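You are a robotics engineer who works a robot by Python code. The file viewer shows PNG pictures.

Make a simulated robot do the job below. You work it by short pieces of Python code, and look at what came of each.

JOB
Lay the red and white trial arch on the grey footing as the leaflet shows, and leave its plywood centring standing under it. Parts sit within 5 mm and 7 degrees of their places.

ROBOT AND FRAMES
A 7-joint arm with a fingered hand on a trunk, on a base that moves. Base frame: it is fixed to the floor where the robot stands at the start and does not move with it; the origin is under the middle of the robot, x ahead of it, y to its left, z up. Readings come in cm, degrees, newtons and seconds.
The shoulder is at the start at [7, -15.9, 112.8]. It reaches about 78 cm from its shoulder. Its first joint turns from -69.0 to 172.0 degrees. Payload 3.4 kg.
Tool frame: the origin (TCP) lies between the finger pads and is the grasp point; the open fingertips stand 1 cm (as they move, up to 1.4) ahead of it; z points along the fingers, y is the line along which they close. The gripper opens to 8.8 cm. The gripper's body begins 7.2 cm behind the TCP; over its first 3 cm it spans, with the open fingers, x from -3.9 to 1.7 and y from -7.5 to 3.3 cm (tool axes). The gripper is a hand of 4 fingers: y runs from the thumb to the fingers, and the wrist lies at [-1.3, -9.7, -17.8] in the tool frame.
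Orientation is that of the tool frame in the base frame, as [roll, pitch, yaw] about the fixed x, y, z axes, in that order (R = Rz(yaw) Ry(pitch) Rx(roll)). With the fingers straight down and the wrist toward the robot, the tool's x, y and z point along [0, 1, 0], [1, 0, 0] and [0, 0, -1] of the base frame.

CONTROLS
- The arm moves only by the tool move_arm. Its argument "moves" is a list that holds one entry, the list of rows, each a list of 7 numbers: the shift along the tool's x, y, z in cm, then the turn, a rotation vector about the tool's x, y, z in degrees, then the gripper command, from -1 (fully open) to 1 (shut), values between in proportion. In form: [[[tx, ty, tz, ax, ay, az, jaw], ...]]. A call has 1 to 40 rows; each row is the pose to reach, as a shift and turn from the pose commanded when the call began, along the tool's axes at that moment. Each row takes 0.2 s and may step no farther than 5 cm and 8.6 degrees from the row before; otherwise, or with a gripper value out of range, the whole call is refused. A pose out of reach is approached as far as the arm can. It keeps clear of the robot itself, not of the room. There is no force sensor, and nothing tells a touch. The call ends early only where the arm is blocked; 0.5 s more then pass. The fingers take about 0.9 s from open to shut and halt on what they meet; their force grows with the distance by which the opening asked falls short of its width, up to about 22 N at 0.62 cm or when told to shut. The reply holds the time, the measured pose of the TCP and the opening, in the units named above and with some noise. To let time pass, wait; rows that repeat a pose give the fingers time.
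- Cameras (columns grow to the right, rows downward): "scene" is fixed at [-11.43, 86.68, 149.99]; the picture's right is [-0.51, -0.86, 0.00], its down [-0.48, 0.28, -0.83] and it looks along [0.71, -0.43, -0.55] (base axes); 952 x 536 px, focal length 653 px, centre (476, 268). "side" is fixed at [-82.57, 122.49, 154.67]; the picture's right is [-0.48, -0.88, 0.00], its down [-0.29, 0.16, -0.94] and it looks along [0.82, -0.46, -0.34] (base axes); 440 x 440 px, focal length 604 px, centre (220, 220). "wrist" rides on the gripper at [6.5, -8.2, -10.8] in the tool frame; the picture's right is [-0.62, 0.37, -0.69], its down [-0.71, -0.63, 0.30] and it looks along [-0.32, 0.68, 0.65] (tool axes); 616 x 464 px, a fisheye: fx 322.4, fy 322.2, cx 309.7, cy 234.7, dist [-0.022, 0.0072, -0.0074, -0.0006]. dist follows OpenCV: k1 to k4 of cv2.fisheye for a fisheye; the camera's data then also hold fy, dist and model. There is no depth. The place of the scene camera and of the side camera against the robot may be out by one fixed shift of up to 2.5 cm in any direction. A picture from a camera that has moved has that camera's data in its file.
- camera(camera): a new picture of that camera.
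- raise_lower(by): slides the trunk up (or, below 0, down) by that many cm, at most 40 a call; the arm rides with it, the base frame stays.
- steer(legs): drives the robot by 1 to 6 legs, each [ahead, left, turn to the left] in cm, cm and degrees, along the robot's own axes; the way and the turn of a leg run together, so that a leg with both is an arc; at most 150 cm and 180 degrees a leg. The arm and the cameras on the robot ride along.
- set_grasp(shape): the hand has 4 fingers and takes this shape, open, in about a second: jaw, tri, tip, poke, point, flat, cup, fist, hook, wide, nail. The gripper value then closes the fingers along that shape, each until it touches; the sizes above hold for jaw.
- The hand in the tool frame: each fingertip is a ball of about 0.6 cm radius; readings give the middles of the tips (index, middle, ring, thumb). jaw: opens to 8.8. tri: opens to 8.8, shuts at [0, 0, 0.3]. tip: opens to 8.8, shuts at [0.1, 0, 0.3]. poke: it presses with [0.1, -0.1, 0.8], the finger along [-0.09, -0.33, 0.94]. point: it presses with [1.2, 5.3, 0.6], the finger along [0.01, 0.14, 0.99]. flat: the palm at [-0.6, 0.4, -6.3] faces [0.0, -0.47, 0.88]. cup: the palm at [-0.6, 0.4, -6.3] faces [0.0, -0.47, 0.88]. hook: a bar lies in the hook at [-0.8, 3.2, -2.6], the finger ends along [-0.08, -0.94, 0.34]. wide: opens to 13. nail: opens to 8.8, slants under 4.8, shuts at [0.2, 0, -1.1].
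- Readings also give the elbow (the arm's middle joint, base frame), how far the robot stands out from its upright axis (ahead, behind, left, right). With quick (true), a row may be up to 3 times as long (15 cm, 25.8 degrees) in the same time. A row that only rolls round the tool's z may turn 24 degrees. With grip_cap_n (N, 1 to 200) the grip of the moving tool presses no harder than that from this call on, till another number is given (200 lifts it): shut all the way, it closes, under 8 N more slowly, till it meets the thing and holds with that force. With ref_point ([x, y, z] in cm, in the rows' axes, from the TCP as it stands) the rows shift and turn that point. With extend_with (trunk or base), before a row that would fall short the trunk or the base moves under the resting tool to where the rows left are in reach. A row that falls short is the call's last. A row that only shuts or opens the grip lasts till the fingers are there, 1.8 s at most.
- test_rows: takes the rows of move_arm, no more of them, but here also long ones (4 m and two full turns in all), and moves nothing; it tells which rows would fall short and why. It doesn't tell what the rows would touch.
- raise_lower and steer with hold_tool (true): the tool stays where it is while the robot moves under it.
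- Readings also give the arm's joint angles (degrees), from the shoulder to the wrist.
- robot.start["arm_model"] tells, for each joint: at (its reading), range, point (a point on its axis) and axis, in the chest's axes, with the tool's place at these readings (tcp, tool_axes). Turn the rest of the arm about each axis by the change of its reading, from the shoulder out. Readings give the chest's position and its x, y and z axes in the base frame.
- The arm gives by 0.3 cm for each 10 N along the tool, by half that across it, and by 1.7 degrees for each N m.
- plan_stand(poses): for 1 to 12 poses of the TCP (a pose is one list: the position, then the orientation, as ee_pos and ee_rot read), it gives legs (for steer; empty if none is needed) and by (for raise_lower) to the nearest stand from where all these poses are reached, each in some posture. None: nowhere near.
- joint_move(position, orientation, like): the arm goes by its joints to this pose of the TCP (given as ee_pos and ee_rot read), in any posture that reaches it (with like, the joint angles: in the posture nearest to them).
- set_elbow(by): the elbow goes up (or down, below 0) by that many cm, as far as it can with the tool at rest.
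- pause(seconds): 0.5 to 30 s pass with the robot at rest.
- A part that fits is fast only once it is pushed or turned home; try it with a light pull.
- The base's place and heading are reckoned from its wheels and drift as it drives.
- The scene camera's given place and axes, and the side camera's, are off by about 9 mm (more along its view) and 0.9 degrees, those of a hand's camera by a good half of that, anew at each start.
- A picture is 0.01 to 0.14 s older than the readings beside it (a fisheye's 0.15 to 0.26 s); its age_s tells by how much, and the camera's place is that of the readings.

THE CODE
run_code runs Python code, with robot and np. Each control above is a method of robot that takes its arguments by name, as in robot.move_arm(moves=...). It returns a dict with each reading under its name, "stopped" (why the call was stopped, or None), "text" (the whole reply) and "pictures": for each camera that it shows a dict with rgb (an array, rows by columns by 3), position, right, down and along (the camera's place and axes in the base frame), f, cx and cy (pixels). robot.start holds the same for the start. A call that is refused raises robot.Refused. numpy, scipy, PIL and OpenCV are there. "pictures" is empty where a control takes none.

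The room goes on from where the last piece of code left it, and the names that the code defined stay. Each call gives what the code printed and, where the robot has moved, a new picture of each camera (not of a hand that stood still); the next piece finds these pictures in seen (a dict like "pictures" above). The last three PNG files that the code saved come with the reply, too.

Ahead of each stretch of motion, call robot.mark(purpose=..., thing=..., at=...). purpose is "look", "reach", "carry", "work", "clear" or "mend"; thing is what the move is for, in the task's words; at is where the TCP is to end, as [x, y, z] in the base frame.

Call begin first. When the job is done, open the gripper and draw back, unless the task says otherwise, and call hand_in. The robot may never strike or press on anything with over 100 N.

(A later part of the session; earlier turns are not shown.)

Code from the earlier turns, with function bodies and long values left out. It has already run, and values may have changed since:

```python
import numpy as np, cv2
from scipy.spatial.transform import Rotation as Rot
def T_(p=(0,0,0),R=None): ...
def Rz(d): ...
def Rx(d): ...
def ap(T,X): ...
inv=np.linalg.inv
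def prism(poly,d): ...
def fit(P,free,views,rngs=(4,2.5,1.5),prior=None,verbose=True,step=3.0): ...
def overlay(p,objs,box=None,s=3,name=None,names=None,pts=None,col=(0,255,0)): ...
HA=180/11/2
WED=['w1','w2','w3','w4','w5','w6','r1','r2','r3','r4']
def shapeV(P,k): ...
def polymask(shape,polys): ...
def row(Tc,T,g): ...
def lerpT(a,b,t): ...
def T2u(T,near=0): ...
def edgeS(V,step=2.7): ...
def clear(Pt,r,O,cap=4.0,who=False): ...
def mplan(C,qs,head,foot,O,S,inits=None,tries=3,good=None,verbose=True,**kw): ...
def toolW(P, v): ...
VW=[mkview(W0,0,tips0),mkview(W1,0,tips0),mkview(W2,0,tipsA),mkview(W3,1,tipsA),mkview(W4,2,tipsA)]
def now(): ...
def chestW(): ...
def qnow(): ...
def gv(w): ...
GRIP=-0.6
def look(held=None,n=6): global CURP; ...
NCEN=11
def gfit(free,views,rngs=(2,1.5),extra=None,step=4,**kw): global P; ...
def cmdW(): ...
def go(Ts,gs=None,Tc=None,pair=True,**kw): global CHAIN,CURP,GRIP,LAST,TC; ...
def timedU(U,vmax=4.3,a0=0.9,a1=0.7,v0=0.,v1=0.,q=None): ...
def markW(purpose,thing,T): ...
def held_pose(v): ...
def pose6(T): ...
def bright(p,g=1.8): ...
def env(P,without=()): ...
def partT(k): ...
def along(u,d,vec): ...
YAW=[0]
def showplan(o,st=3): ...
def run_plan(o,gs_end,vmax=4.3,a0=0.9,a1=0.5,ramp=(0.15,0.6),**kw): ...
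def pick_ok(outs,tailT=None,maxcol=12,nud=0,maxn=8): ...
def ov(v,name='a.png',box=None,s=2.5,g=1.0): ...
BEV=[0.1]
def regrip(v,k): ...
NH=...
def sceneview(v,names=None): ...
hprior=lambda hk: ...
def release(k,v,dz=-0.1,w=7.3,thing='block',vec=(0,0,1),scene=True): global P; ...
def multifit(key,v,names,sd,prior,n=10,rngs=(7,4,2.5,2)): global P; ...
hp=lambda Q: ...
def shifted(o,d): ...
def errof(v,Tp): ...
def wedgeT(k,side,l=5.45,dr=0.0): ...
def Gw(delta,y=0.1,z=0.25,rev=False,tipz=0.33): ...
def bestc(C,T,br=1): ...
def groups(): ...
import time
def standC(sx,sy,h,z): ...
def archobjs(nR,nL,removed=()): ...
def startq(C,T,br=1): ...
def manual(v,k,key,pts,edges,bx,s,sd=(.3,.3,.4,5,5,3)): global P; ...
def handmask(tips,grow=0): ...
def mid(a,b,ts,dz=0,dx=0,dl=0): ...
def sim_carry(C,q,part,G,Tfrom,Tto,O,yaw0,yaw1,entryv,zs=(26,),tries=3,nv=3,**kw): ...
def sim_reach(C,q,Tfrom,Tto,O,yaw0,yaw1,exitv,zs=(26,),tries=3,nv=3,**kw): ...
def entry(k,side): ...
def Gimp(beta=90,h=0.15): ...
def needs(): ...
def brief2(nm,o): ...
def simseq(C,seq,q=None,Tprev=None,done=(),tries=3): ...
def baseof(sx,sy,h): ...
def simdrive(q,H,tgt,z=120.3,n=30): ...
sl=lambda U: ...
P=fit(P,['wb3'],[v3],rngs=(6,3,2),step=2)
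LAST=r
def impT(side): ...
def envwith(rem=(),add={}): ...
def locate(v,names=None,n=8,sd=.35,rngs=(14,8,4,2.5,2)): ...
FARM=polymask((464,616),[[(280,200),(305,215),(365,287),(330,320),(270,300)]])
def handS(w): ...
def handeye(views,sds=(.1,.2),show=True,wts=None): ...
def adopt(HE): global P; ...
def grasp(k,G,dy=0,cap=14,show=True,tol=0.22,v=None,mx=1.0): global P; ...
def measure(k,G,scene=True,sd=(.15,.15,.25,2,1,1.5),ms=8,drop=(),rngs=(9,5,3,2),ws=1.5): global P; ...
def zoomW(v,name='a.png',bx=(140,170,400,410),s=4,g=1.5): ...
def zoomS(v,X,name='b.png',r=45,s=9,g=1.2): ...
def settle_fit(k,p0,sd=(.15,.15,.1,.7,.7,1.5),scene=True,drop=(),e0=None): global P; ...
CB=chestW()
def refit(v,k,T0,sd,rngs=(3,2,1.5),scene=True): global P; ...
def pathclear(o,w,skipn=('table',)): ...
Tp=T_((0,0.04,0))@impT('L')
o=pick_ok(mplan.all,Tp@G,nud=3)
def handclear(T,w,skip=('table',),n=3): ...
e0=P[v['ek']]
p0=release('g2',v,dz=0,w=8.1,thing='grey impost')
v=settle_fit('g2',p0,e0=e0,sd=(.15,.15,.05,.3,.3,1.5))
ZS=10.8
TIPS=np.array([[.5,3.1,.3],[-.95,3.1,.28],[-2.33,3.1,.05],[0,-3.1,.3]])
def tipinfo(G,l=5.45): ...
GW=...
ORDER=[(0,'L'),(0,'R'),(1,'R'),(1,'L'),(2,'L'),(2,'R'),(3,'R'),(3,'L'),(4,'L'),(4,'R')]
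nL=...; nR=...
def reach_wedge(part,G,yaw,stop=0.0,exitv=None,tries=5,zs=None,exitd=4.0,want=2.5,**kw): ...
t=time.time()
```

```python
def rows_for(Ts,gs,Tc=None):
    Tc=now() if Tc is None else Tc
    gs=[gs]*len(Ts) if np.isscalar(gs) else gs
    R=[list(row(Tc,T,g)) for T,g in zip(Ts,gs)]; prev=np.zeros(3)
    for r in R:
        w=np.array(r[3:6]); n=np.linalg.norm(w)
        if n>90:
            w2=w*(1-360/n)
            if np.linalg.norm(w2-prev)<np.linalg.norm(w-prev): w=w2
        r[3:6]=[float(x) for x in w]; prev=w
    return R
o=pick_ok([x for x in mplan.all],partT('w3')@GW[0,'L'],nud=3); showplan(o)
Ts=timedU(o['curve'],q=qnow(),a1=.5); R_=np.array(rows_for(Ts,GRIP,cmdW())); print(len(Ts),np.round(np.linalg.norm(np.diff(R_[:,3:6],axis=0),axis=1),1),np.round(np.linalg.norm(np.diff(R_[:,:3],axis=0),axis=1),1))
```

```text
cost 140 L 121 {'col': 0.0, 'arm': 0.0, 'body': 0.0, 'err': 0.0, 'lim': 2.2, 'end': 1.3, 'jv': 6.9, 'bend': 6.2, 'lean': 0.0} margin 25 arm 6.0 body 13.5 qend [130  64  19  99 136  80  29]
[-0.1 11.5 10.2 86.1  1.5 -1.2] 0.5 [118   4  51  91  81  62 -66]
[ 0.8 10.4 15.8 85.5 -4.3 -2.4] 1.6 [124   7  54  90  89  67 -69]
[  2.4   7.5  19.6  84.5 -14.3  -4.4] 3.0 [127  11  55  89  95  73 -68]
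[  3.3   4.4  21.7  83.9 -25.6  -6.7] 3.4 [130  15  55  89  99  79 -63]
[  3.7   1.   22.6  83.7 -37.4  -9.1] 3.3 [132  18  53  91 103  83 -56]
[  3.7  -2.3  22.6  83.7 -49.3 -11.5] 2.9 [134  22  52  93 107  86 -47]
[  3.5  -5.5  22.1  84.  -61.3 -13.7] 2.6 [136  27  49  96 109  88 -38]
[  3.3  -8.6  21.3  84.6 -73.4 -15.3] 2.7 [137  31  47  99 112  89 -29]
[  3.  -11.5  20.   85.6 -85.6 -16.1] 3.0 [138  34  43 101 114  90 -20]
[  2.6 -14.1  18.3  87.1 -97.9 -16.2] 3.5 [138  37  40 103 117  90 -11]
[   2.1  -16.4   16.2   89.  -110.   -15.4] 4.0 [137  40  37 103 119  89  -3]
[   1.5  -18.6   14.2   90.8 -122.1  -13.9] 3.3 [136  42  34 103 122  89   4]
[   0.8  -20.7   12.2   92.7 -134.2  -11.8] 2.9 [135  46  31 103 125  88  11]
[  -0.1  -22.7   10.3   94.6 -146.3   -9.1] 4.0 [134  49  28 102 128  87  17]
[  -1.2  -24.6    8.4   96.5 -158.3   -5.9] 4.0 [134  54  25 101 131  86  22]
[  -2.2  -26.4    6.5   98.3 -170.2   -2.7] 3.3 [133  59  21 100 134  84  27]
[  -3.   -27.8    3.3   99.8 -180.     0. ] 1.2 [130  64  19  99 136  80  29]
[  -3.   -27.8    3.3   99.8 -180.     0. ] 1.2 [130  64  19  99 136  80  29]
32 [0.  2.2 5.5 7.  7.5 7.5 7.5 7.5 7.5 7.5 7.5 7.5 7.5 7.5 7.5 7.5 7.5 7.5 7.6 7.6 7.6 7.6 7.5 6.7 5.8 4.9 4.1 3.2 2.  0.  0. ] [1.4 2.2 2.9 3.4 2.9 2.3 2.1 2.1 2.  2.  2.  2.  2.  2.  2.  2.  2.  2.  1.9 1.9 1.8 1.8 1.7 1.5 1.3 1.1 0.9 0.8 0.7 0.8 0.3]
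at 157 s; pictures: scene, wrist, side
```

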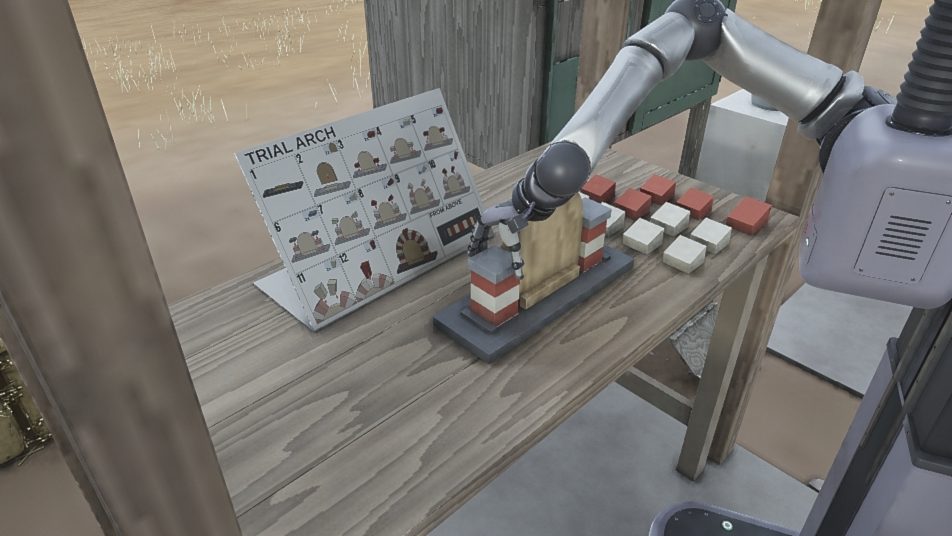

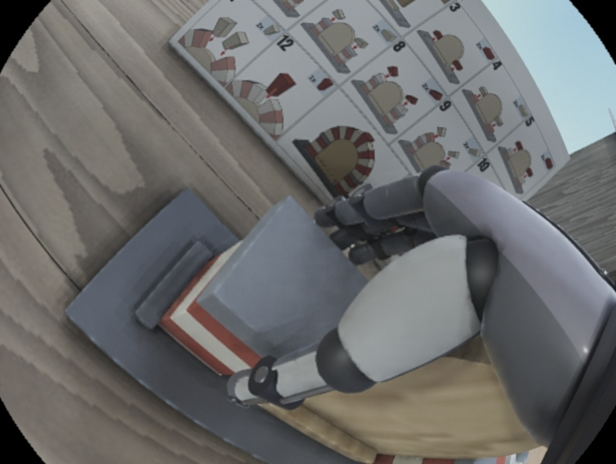

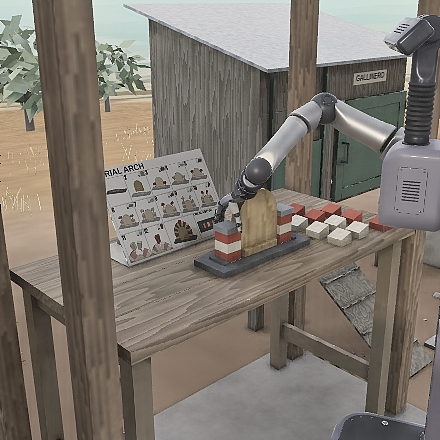

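```python
Tg=partT('w3')@GW[0,'L']; markW('reach','white wedge',Tg); run_plan(o,gv(7.5),vmax=4.5)
v=look(); print(locate(v),P[v['ek']]); ov(v,'a.png',s=2,g=1.2); Tn=toolW(P,v); print(T2u(Tn,-180),T2u(now(),-180),Tn[:3,3]-now()[:3,3],T2u(Tg,-180))
```

```text
t 163.7 rows 31 W [ -3.18 -28.11   3.32 100.   179.91  -0.19] w 7.68 q [131.0, 64.3, 19.8, 99.6, 135.8, 80.3, 30.1] dq [0 0 0 0 0 0 0] err [ 0.27  0.13 -0.02] [ 0.2  -0.18  0.04] stopped None
[674, 674, 674, 674, 674, 674, 674, 674] [ 0.25 -0.05  0.09 -0.04  0.05  0.07]
[  -3.35  -27.97    3.47  100.   -180.17   -0.14] [  -3.18  -28.11    3.32  100.   -180.09   -0.19] [-0.18  0.13  0.16] [  -3.05  -27.53   -0.25   99.82 -180.02   -0.  ]
at 164 s; pictures: scene, wrist, side, a.png
```

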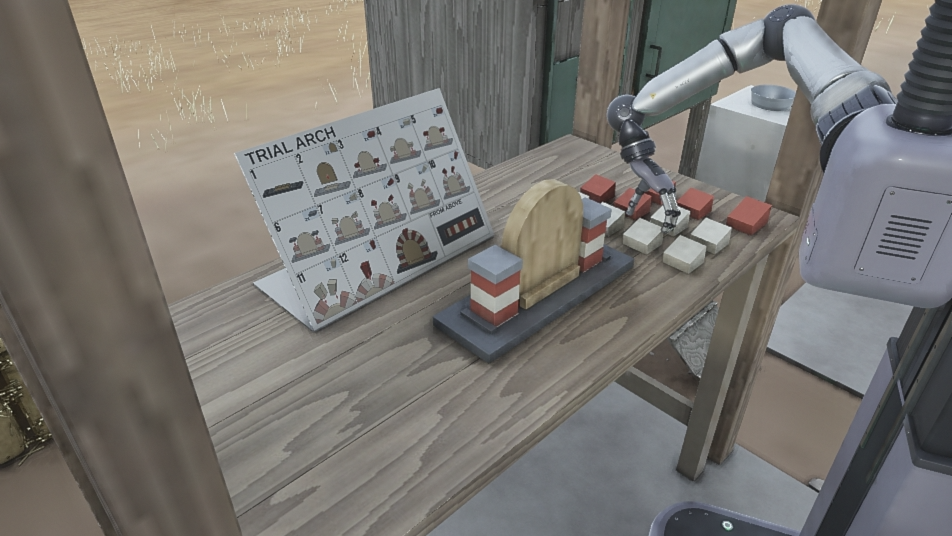

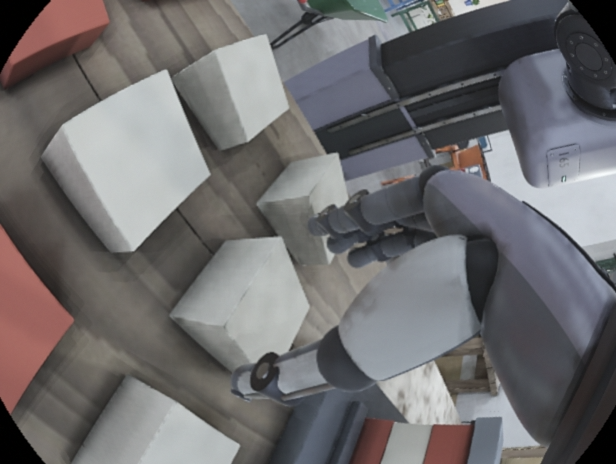

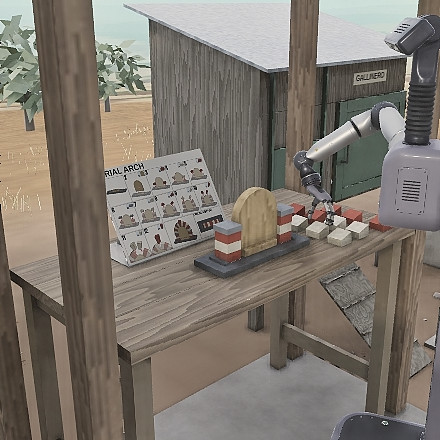

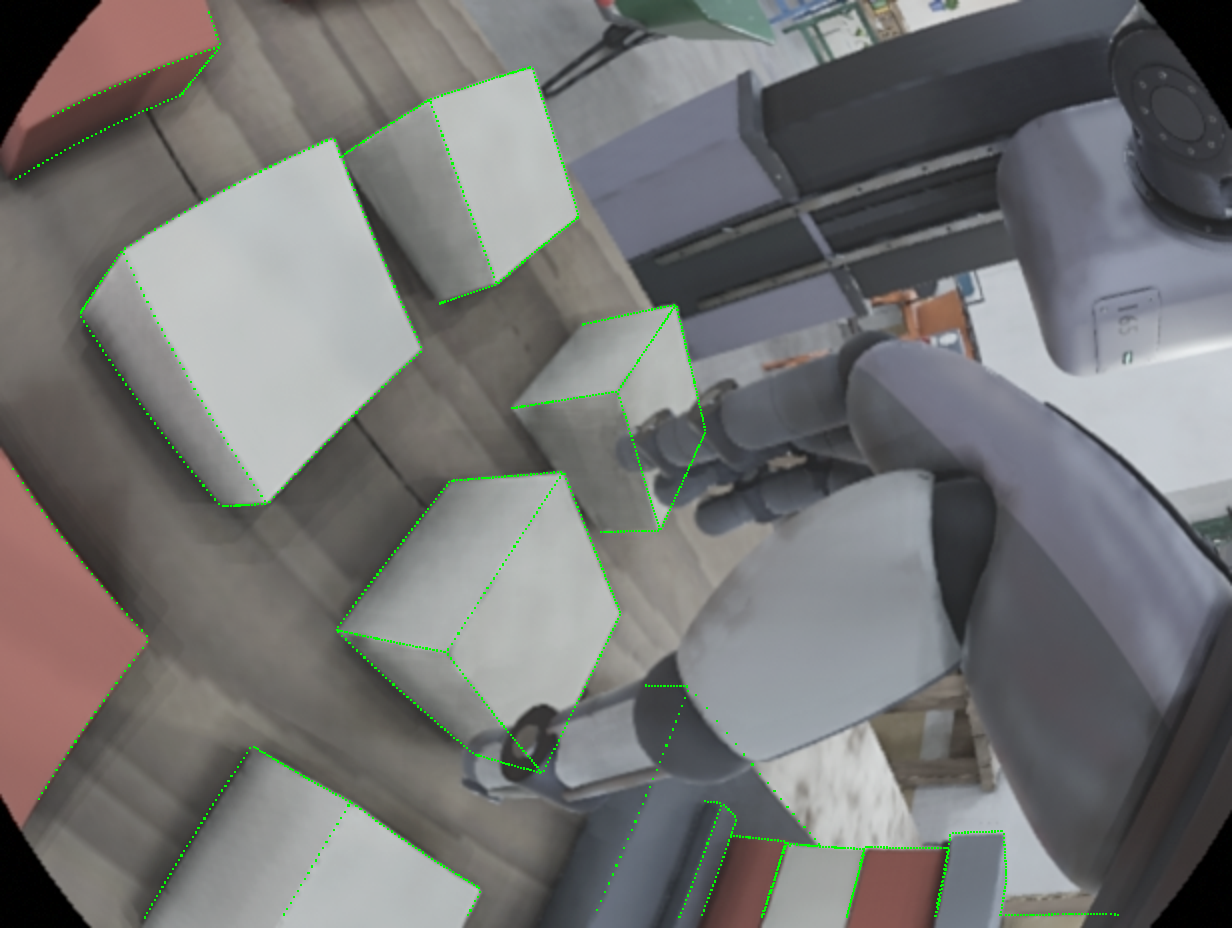

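```python
vW3=v; v['names']=[n for n in v['names'] if not n.startswith('sq')]; P0=dict(P); print(BEV)
ws=['w2','w3','w4','w5','w6','r2','r4']
gfit(ws+['wed','ha'],[v],rngs=(2.5,1.5),step=2,extra=lambda Q:np.concatenate([(Q[k]-P0[k])*0.5/np.array([.05,.05,.3]) for k in ws])); print(P['wed'],P['ha'],fit.sd['wed'],fit.sd['ha']); print({k:np.round(P[k]-P0[k],2) for k in ws})
P=dict(P0); gfit(ws+['wed'],[v],rngs=(2.5,1.5),step=2,extra=lambda Q:np.concatenate([(Q[k]-P0[k])*0.5/np.array([.05,.05,.3]) for k in ws])); print(P['wed'],fit.sd['wed'],P[v['ek']])
P=dict(P0)
def close_on(k,Tg,v,ev=None,cap=14,rows=None):
    Tn=toolW(P,v); d=(Tn[:3,3]-Tg[:3,3]); 
    if rows is None:
        h=d@ev; Ts=[T_(ev*h*s+(d-ev*h)*l)@lerpT(Tg,T_(-d)@Tn,l) for s,l in ((.8,.45),(.5,0),(.22,0),(.06,0),(0,0))]
    go(Ts+[Tg],[GRIP]*len(Ts)+[1.0],Tc=Tn,grip_cap_n=cap,pair=False)
    G0=inv(partT(k))@Tg; NH[0]+=1; hk='h%d'%NH[0]; P[hk]=np.zeros(6); e0=P[v['ek']].copy(); v=look((k,hk,G0)); P[v['ek']]=e0
    vh=dict(v,mask=v['mask']&~FARM); sc=multifit(hk,vh,[k],[.12,.1,.1,.8,.8,1.3],lambda Q:Q[hk]*0.5/np.array([.25,.2,.2,2.0,1.0,2.0]),n=8)
    G1=regrip(v,k); print('held: slip',P[hk],sc,'tips',LAST['fingertips'],'w',LAST['gripper_width']); close_on.v=v; zoomW(v); return G1
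ev=-Tg[:3,2]*0.5+np.array([0,0,.5]); ev/=np.linalg.norm(ev)
G=close_on('w3',Tg,v,ev); print(tipinfo(G),T2u(G,-180))
```

```text
[0.04]
fit [(1288, 0.17)]
[5.43 2.35 5.5 ] 8.117776827444215 [0.01 0.01 0.01] 0.05039611587937717
{'w2': array([-0.02,  0.06, -0.29]), 'w3': array([-0.01,  0.03,  0.19]), 'w4': array([-0.02, -0.  ,  0.  ]), 'w5': array([-0.  ,  0.02,  0.2 ]), 'w6': array([ 0.01,  0.  , -0.18]), 'r2': array([-0.02,  0.05, -0.19]), 'r4': array([0.02, 0.01, 0.05])}
fit [(1289, 0.16)]
[5.44 2.35 5.5 ] [0.01 0.01 0.01] [ 0.21 -0.05  0.15 -0.07  0.02 -0.12]
t 167.0 rows 6 W [ -2.94 -27.48  -0.35  99.63 179.88   0.12] w 5.58 q [121.4, 60.5, 22.2, 95.8, 137.5, 75.1, 26.8] dq [0 0 0 0 0 0 0] err [-0.04 -0.11  0.11] [-0.11  0.19  0.12] stopped None
held: slip [ 0.11 -0.03 -0.01 -0.57 -0.49  1.37] [68, 68, 68, 68, 68, 68, 68, 68] tips [[0.56, 3.59, 0.46], [-0.97, 3.15, 0.34], [-2.28, 3.33, -0.04], [-0.04, -3.04, 0.34]] w 5.58
(array([-1.15,  0.23,  1.48, -0.52]), array([1.37, 1.62, 2.08, 1.48]), array([2.18, 1.52, 0.71, 1.88])) [   0.12   -0.69    0.06  107.43 -178.63   -0.49]
at 167 s; pictures: scene, wrist, side, a.png
```

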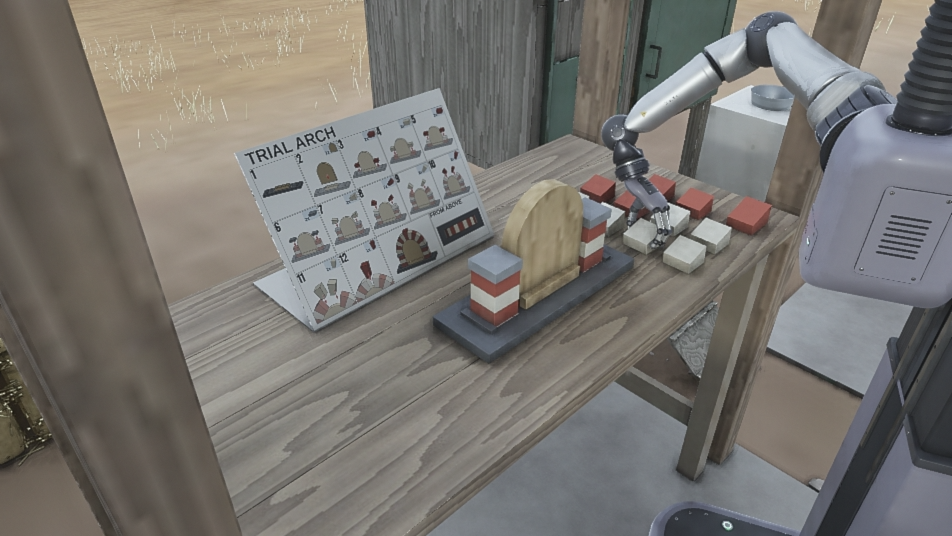

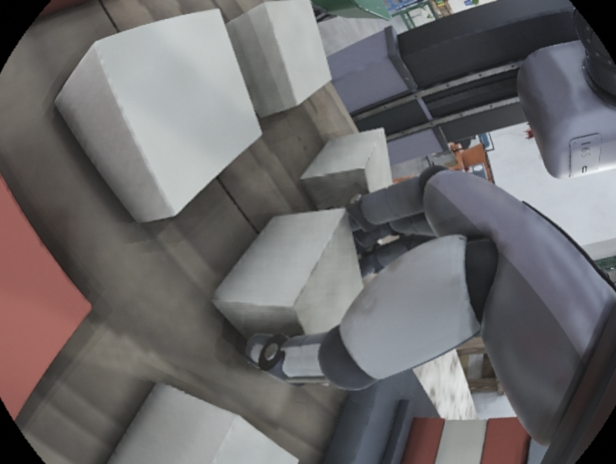

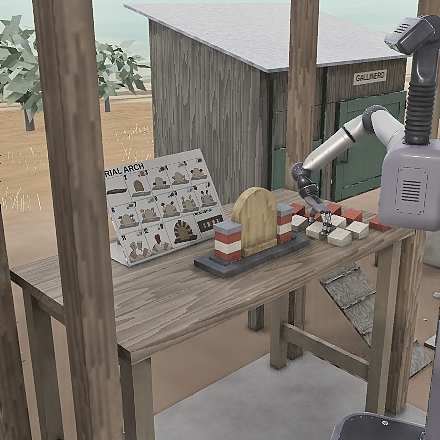

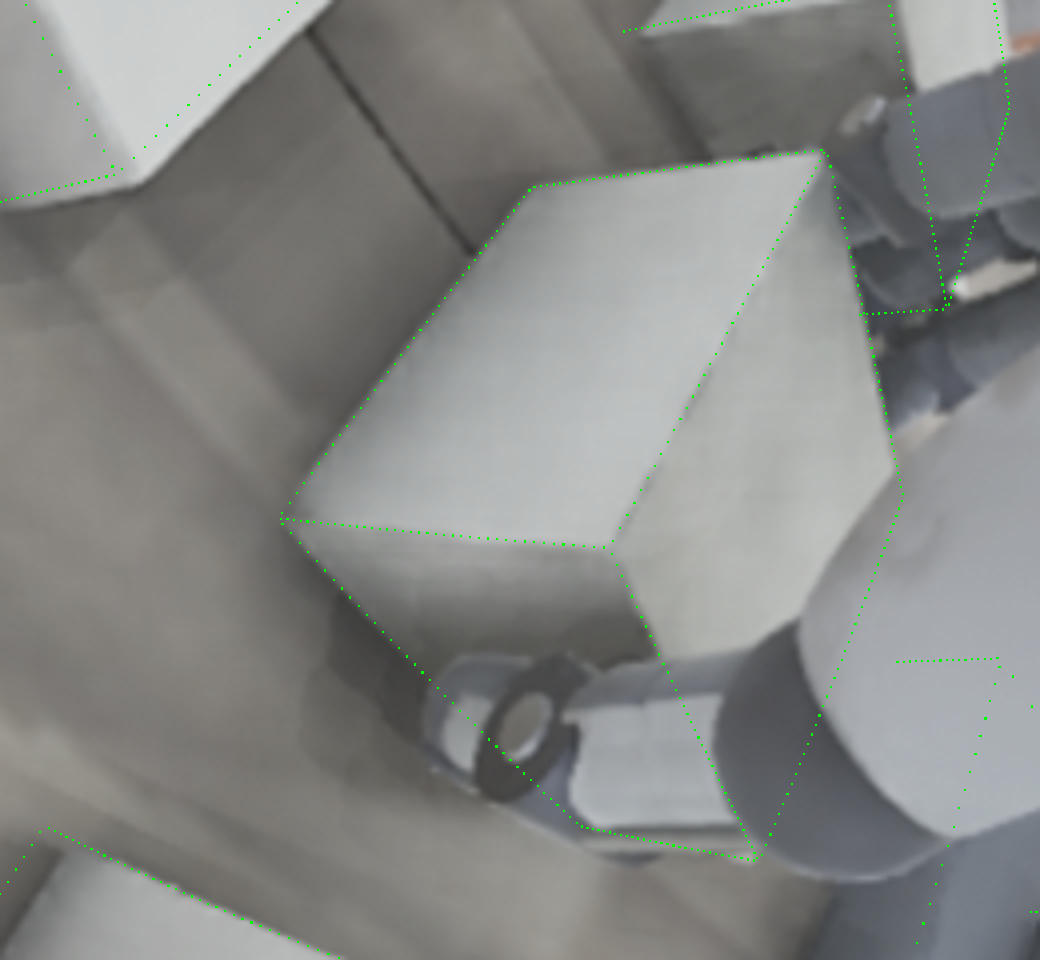

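```python
print(NCEN)
locate(close_on.v)
cv_=[x for x in VW if x['s']>=2 and x['held'] is None and np.abs(P[x['ek']]).sum()>1e-6 and abs(toolW(P,x)[1,3])<19 and abs(toolW(P,x)[0,3])<14 and toolW(P,x)[2,3]<12 and 'p4@' in x['state'].values()]
print([(x['ek'],np.int32(T2u(toolW(P,x))[:5]).tolist()) for x in cv_])
vs=sceneview(close_on.v); P0=dict(P)
views=[dict(x,names=[n for n in x['names'] if not n.startswith('sq')]) for x in cv_]+[dict(vs,names=[n for n in vs['names'] if not n.startswith('sq') and n!='w3'],w=1.5)]
c0=P['cen@'].copy()
gfit(['cenD','cen@','cS'],views,rngs=(2,1.5),step=3,extra=lambda Q:(Q['cen@']-np.r_[c0[:2],0,0,0,c0[5]])*.5/np.array([.1,.1,.002,.02,.3,.3]))
print(P['cenD'],fit.sd['cenD'],P['cen@'],P['cS']-P0['cS'])
```

```text
11
[('e21', [0, -10, 2, 80, 2]), ('e26', [0, 11, 4, 106, 0]), ('e31', [0, -10, 5, 70, 1]), ('e32', [-13, -17, 0, 84, 12]), ('e33', [-13, -17, 0, 85, 12]), ('e37', [0, -10, 8, 88, 2]), ('e41', [11, -11, 0, 90, 90]), ('e45', [0, 11, 8, 94, 0]), ('e51', [0, -11, 10, 73, 4]), ('e56', [0, 11, 10, 86, 1])]
fit [(405, 0.25), (468, 0.28), (583, 0.27), (630, 0.32), (633, 0.32), (693, 0.24), (592, 0.37), (595, 0.27), (808, 0.29), (598, 0.29), (684, 0.19)]
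[16.88 10.92  2.92] [0.01 0.01 0.01] [ 0.04 -0.03 -0.    0.03 -0.16 -0.33] [ 0.02 -0.02  0.08 -0.01 -0.    0.04]
at 167 s; pictures: none, as the robot has not moved
```

```python
_shapeV=shapeV
ANG=np.radians(np.arange(1,6)*2*HA)
def shapeV(P,k):
    if k=='cen' and 'cenR' in P:
        w,hs,t=P['cenD']; r=P['cenR']; pts=[(w/2,hs)]+[(a*np.cos(x),ZS+a*np.sin(x)) for a,x in zip(r,ANG)]
        return prism([(-w/2,0),(w/2,0)]+pts+[(-y,z) for y,z in pts[::-1]],t)
    return _shapeV(P,k)
P['cenR']=np.array([8.48,8.5,8.53,8.55,8.56]); P['cenD'][1]=10.9
gfit(['cenD','cenR','cen@','cS'],views,rngs=(2,1.5),step=3,extra=lambda Q:np.r_[(Q['cen@']-np.r_[c0[:2],0,0,0,c0[5]])*.5/np.array([.1,.1,.002,.02,.3,.3]),(Q['cenD'][1]-10.9)*5])
print(P['cenD'],P['cenR'],fit.sd['cenR'],P['cen@'])
vv=[x for x in views if x.get('ek')=='e51'][0]; overlay(bright(vv['cam'](P),1.2),vv['objs'](P),(20,0,320,340),3.2,'a.png',names=['cen','g1','p2','p1','batN'])
```

```text
fit [(404, 0.27), (468, 0.27), (585, 0.3), (643, 0.33), (640, 0.31), (691, 0.21), (587, 0.38), (598, 0.27), (810, 0.27), (600, 0.29), (685, 0.19)]
[16.88 10.92  2.93] [8.47 8.5  8.5  8.51 8.55] [0.01 0.01 0.01 0.01 0.03] [ 0.04 -0.03  0.   -0.01 -0.14 -0.36]
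at 167 s; pictures: a.png
```

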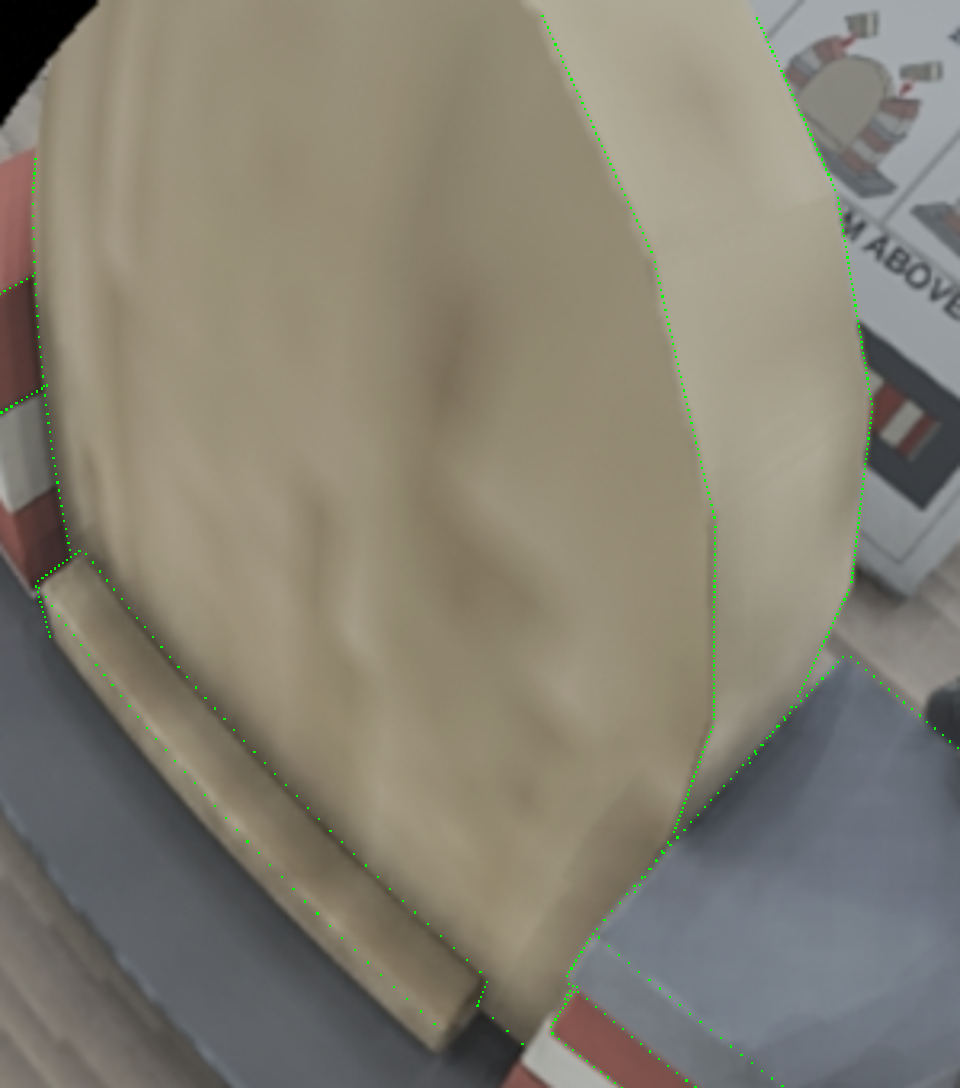

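```python
P['wed']=np.array([5.44,2.40,5.5]); PLACED={}
def flat_of(k,side):
    V=ap(partT('cen'),shapeV(P,'cen')); n=len(V)//2; M=(V[:n]+V[n:])/2; i=(2+k,3+k) if side=='L' else (n-1-k,n-2-k)
    return M[list(i)].mean(0)
def wtarget(k,side,gap=0.04,x=0.06,press=0.0):
    l,t0,_=P['wed']; T=wedgeT(k,side,l); R=T[:3,:3]; nb=R@Rx(HA)@np.array([0,0,1.]); rad=-R[:,1]; tm=t0+l*np.tan(np.radians(HA))
    if k==0: B=np.array([0,0,ZS])
    else: B=ap(partT(PLACED[k-1,side]),np.array([0,0,tm/2]))
    # unknown centre c: nb.(c+R@(0,0,-tm/2)-B)=-press ; rad.(c+R@(0,l/2,0)-flat)=gap ; c_x=x
    A=np.array([nb,rad,[1,0,0]]); b=np.array([nb@(B-R@np.array([0,0,-tm/2]))-press,rad@(flat_of(k,side)-R@np.array([0,l/2,0]))+gap,x])
    return T_(np.linalg.solve(A,b),R)
def axes(k,side):
    R=wedgeT(k,side)[:3,:3]; nb=R@Rx(HA)@np.array([0,0,1.]); ab=R@Rx(HA)@np.array([0,-1.,0]); return nb,ab   # bed normal, outward along the bed
def werr(T,k,side):
    Tp=wtarget(k,side,0,0); nb,ab=axes(k,side); d=T[:3,3]-Tp[:3,3]; dn=T[:3,3]-wedgeT(k,side)[:3,3]
    return 'off bed %.2f, off centring %.2f, x %.2f, rot %s, from nominal %s'%(d@nb,-d@Tp[:3,1],d[0],np.round(Rot.from_matrix(T[:3,:3]@Tp[:3,:3].T).as_rotvec(degrees=True),1),np.round(dn,2))
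def carry_wedge(part,G,k,side,off=1.3,tries=5,want=2.5,zs=None,**kw):
    Tp=wtarget(k,side); ev=entry(k,side); a=T2u(cmdW(),YAW[0]); b=T2u(T_(ev*off)@Tp@G); S_=np.vstack([handS(5.5),edgeS(ap(inv(G),shapeV(P,part)))])
    head=[a,along(a,2,(0,0,1)),along(a,4.5,(0,0,1))]; foot=[along(b,3.2,ev),along(b,1.3,ev),b]; nv=3 if side=='L' else 2; ts=np.arange(1,nv+1)/(nv+1); zs=zs or ((27,20) if side=='L' else (0,18))
    ini=[mid(head[-1],foot[0],ts,dz=z,dx=dx,dl=dl) for z in zs for dx,dl in ((0,0),(7,10),(3,-12))]
    mplan(chestW(),qnow(),head,foot,env(P,[part]),S_,inits=ini,tries=tries,gens=24,want=want,skip=(1.5,2),tail=np.array([T2u(Tp@G)]),verbose=False,**kw)
    for o in mplan.all: brief2(part,o)
    return pick_ok([x for x in mplan.all if x['qtail'][5]>0 and x['qtail'][4]>-30],Tp@G,nud=3),Tp
print(flat_of(0,'L'),flat_of(0,'R'),flat_of(4,'L'),flat_of(4,'R'),pose6(wtarget(0,'L'))[:3],wedgeT(0,'L')[:3,3],YAW)
o,Tp=carry_wedge('w3',G,0,'L'); showplan(o)
```

```text
[ 0.06  8.26 12.05] [-0.04 -8.31 12.06] [ 0.01  2.35 18.9 ] [-0.02 -2.4  18.9 ] [ 0.06 11.   12.37] [ 0.   11.03 12.39] [np.float64(-180.0222812815432)]
w3        cost-L   28 L 125 col 0.0 arm 6.0 body 11.8 margin 17 maxdq 5 [117  -2  54  79  89  75 -81] yaw 1
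w3        cost-L   28 L 125 col 0.0 arm 6.0 body 11.7 margin 18 maxdq 5 [117  -2  54  79  88  75 -81] yaw 1
w3        cost-L   27 L 126 col 0.0 arm 6.0 body 12.3 margin 17 maxdq 5 [118  -3  53  79  90  74 -81] yaw 1
w3        cost-L   30 L 124 col 0.0 arm 6.0 body 11.8 margin 18 maxdq 5 [117  -2  55  79  88  75 -81] yaw 1
w3        cost-L   29 L 126 col 0.0 arm 6.0 body 11.7 margin 17 maxdq 5 [117  -2  54  79  89  75 -81] yaw 1
cost 153 L 125 {'col': 0.0, 'arm': 0.0, 'body': 0.0, 'err': 0.0, 'lim': 3.8, 'end': 3.4, 'jv': 8.0, 'bend': 8.6, 'lean': 0.0} margin 18 arm 6.0 body 11.8 qend [117  -2  54  79  89  75 -81]
[  -2.8  -27.4   -0.4   99.7 -179.9    0.1] -0.2 [121  60  22  95 137  75  26]
[  -2.2  -26.6    5.    98.8 -173.6   -1.6] 3.0 [130  59  22  98 135  82  27]
[  -1.   -25.     7.6   97.1 -161.9   -4.9] 4.0 [132  54  25  99 132  85  23]
[   0.1  -23.5   10.    95.5 -150.    -8.3] 4.0 [134  50  27 100 129  87  18]
[   1.3  -21.8   12.4   93.8 -138.   -11.4] 3.1 [135  47  30 101 126  89  11]
[   2.3  -20.1   14.6   92.2 -125.8  -14. ] 2.7 [137  45  33 101 122  90   3]
[   3.1  -18.2   16.6   90.7 -113.4  -15.7] 4.0 [137  42  36 101 120  91  -5]
[   3.6  -16.    18.4   89.2 -100.8  -16.3] 4.0 [138  39  39 100 117  92 -14]
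[  3.9 -13.6  19.8  88.  -88.2 -15.6] 4.0 [137  36  42  99 114  92 -23]
[  3.8 -10.7  21.1  87.6 -75.8 -14.3] 3.5 [136  32  45  97 113  92 -32]
[  3.5  -7.3  22.2  87.9 -63.9 -12.6] 2.7 [135  27  49  94 111  91 -41]
[  3.   -3.6  23.2  88.8 -52.3 -10.6] 2.6 [134  22  52  91 109  91 -50]
[  2.4   0.3  24.   90.1 -41.1  -8.5] 2.6 [132  15  55  86 108  91 -59]
[  1.7   4.3  24.4  91.8 -29.8  -6.3] 2.7 [130   9  57  81 105  90 -68]
[  1.    8.1  23.6  93.7 -18.5  -4.1] 3.0 [128   3  59  76 102  87 -77]
[ 0.4 11.3 20.7 96.4 -7.9 -2.1] 2.6 [124  -1  58  74  98  83 -83]
[-0.1 13.5 15.9 99.2  1.3 -0.3] 2.4 [119  -5  56  73  92  78 -86]
[-0.1 12.3 13.7 99.2  1.4 -0.3] 0.8 [118  -3  55  77  90  76 -82]
at 167 s; pictures: scene, wrist, side
```

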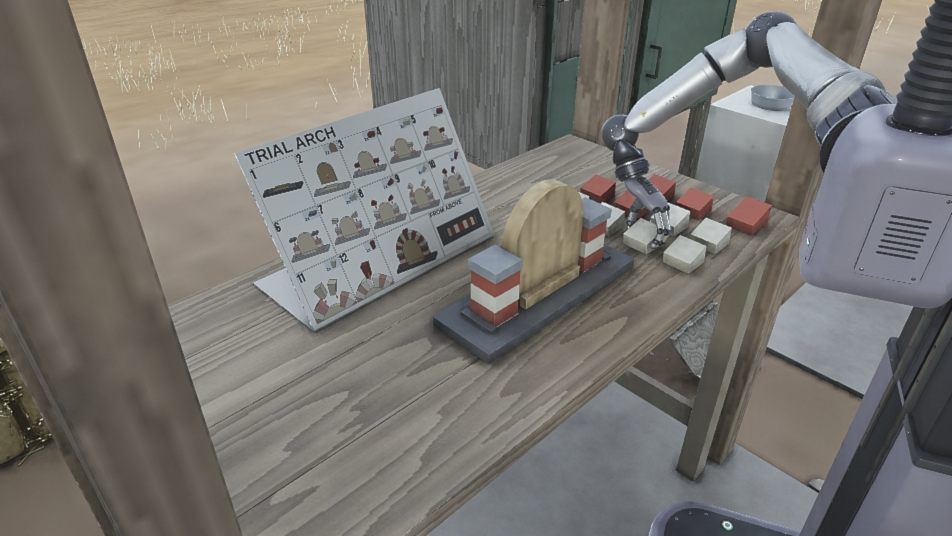

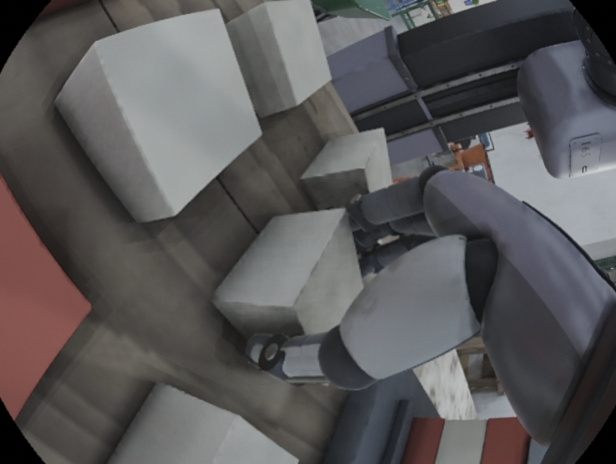

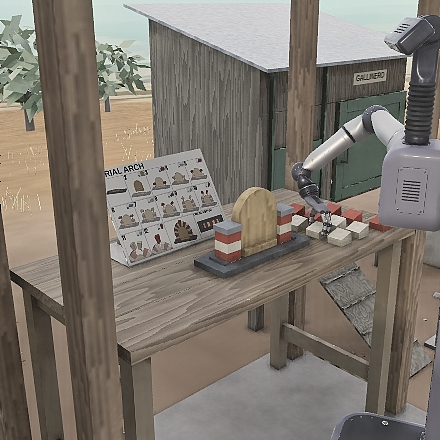

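```python
markW('carry','white wedge',Tp@G); run_plan(o,None,vmax=4.5,a0=0.7)
v=measure('w3',G,sd=(.15,.2,.25,3,1,1.5)); print(werr(held_pose(v),0,'L'),LAST['fingertips']); zoomW(v); zoomS(v,Tp[:3,3])
```

```text
t 173.9 rows 32 W [-0.1  12.35 13.66 99.29  1.26  0.02] w 5.44 q [118.8, -3.7, 54.9, 78.4, 90.8, 76.0, -82.4] dq [ 1  0 -1  0  1  0  0] err [ 0.04 -0.04  0.  ] [-0.28 -0.04  0.21] stopped None
wrist [  0.08  11.71  13.78   0.07 -13.8  179.02] e [ 0.31 -0.13 -0.09 -0.08 -0.33  0.07] slip [-0.03  0.03 -0.03  0.44  0.09  0.26] [72, 72, 72, 72, 72, 72, 72, 67] [576, 575, 575, 575, 575]
fit [(1055, 0.24), (149, 0.23), (42, 0.47)]
both  [  0.08  11.7   13.76   0.12 -13.92 179.05] sd [0.02 0.02 0.03 0.17 0.17 0.14]
off bed 1.38, off centring 0.93, x 0.08, rot [ 0.7  0.1 -0.4], from nominal [0.08 0.68 1.37] [[0.56, 3.59, 0.46], [-1.0, 3.26, 0.25], [-2.28, 3.33, -0.04], [-0.08, -2.91, 0.31]]
at 174 s; pictures: scene, wrist, side, a.png, b.png
```

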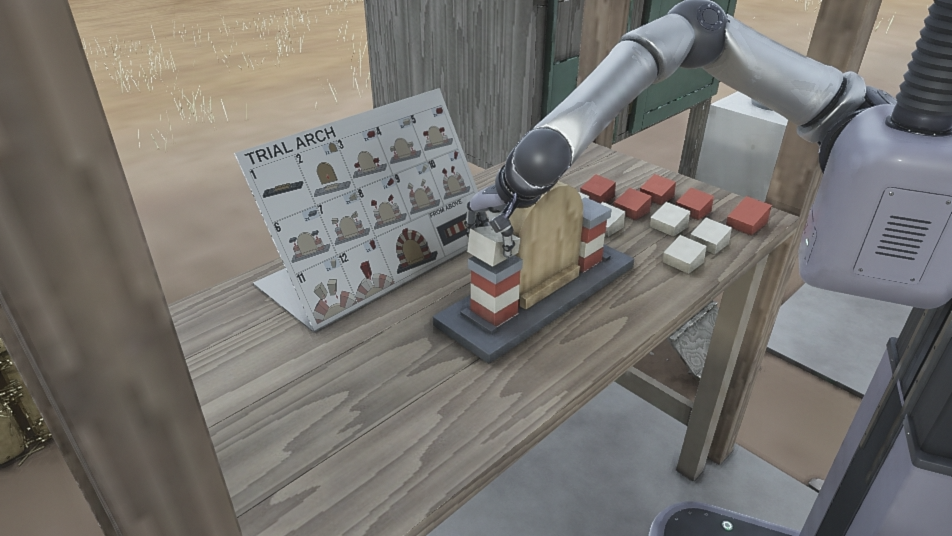

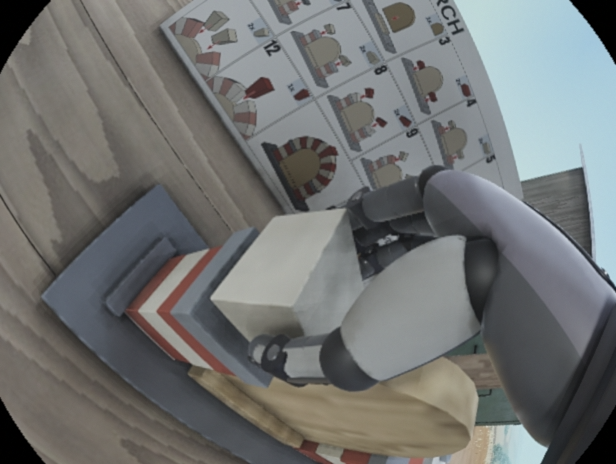

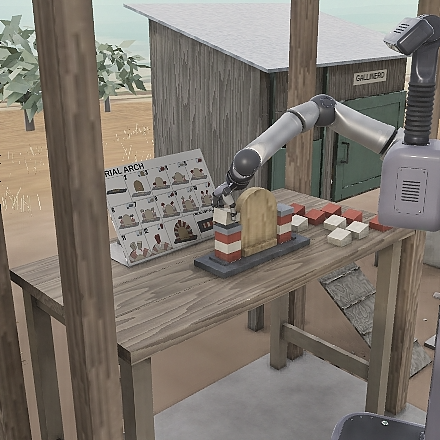

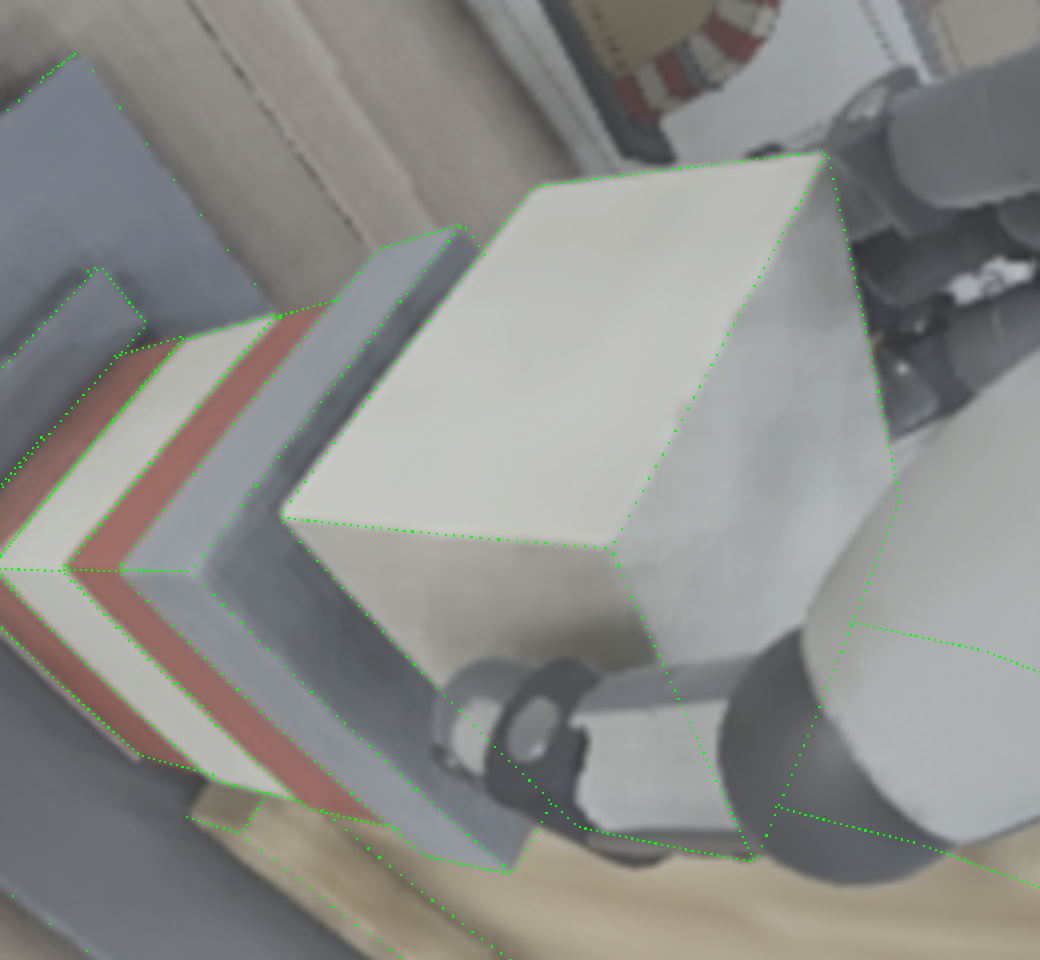

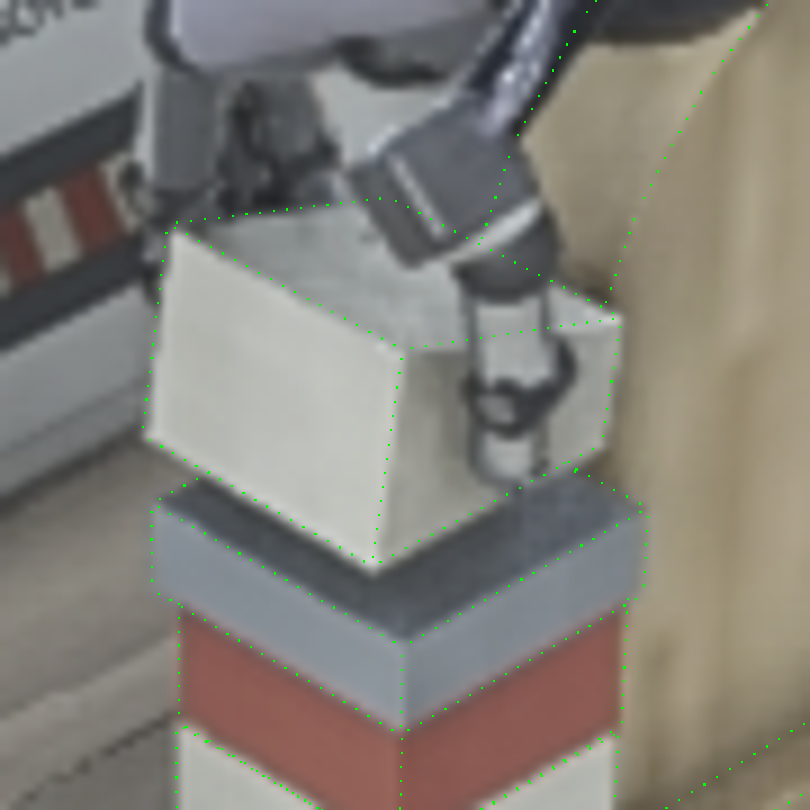

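```python
P0=dict(P); hk=v['held'][1]; vsx=dict(v['vs'],names=['w3'],w=1.5); vsx['mask']=v['vs']['mask']&~polymask((536,952),[[(460,225),(495,243),(492,266),(460,255)],[(513,236),(525,236),(525,260),(513,262)]])
gfit([hk,'wed'],[v['vo'],v['vh'],vsx],rngs=(2,1.5),step=2,extra=lambda Q:np.r_[Q[hk]*0.5/np.array([.15,.2,.25,3,1,1.5]),(Q['wed'][2]-5.5)*50]); print(P['wed'],fit.sd['wed'],werr(held_pose(v),0,'L'))
wedfit=[P['wed'].copy()]; P=dict(P0)
def lay(part,v,k,side,gap=0.05,press=-0.02,x=0.06):
    G=regrip(v,part); Tn=toolW(P,v); Tp=wtarget(k,side,gap,x,press); Tg=Tp@G; nb,ab=axes(k,side)
    offs=[(.55,.45),(.25,.28),(.08,.14),(0.01,.04),(0,0)] if k>=2 else [(.6,.35),(.3,.15),(.1,.03),(0,0)]
    Ts=[lerpT(Tn,T_(nb*offs[0][0]+ab*offs[0][1])@Tg,0.55)]+[T_(nb*a+ab*b)@Tg for a,b in offs]
    go(Ts,Tc=Tn,pair=False); return G,Tp
```

```text
fit [(1054, 0.24), (149, 0.22), (53, 0.44)]
[5.55 2.42 5.5 ] [0.04 0.02 0.01] off bed 1.31, off centring 0.78, x 0.13, rot [ 0.6 -0.2 -0.3], from nominal [0.13 0.59 1.32]
at 174 s; pictures: none, as the robot has not moved
```

```python
P['wed']=np.array([5.46,2.42,5.5]); gfit([hk],[v['vo'],v['vh'],vsx],rngs=(2,1.5),step=2,extra=lambda Q:Q[hk]*0.5/np.array([.15,.2,.25,3,1,1.5]))
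G,Tp=lay('w3',v,0,'L',gap=0.08)
v=measure('w3',G,sd=(.08,.08,.1,1.2,.8,1),ms=3,rngs=(4,2.5,2)); print(werr(held_pose(v),0,'L'),LAST['fingertips']); zoomW(v); zoomS(v,Tp[:3,3])
```

```text
fit [(1053, 0.24), (149, 0.22), (52, 0.46)]
t 175.2 rows 5 W [-0.15 11.86 12.28 99.97  1.81 -0.18] w 5.44 q [118.0, -3.3, 53.9, 79.6, 89.9, 75.1, -81.8] dq [ 0 -1  0  0  0  0  0] err [ 0.18 -0.08  0.26] [-0.18 -0.24 -0.18] stopped None
wrist [   0.11   11.06   12.31   -0.42   13.16 -179.04] e [ 0.25 -0.03  0.03 -0.04  0.02 -0.1 ] slip [ 0.01 -0.    0.    0.56  0.37 -0.2 ] [65, 64, 49] [531, 531, 531, 531, 531]
fit [(1021, 0.28), (125, 0.19), (33, 0.17)]
both  [   0.12   11.05   12.31   -0.35   13.36 -179.01] sd [0.02 0.02 0.02 0.15 0.17 0.14]
off bed -0.07, off centring 0.07, x 0.12, rot [0.4 0.2 0.5], from nominal [ 0.12  0.03 -0.07] [[0.56, 3.59, 0.46], [-1.0, 3.26, 0.25], [-2.28, 3.33, -0.04], [-0.08, -2.91, 0.31]]
at 175 s; pictures: scene, wrist, side, a.png, b.png
```

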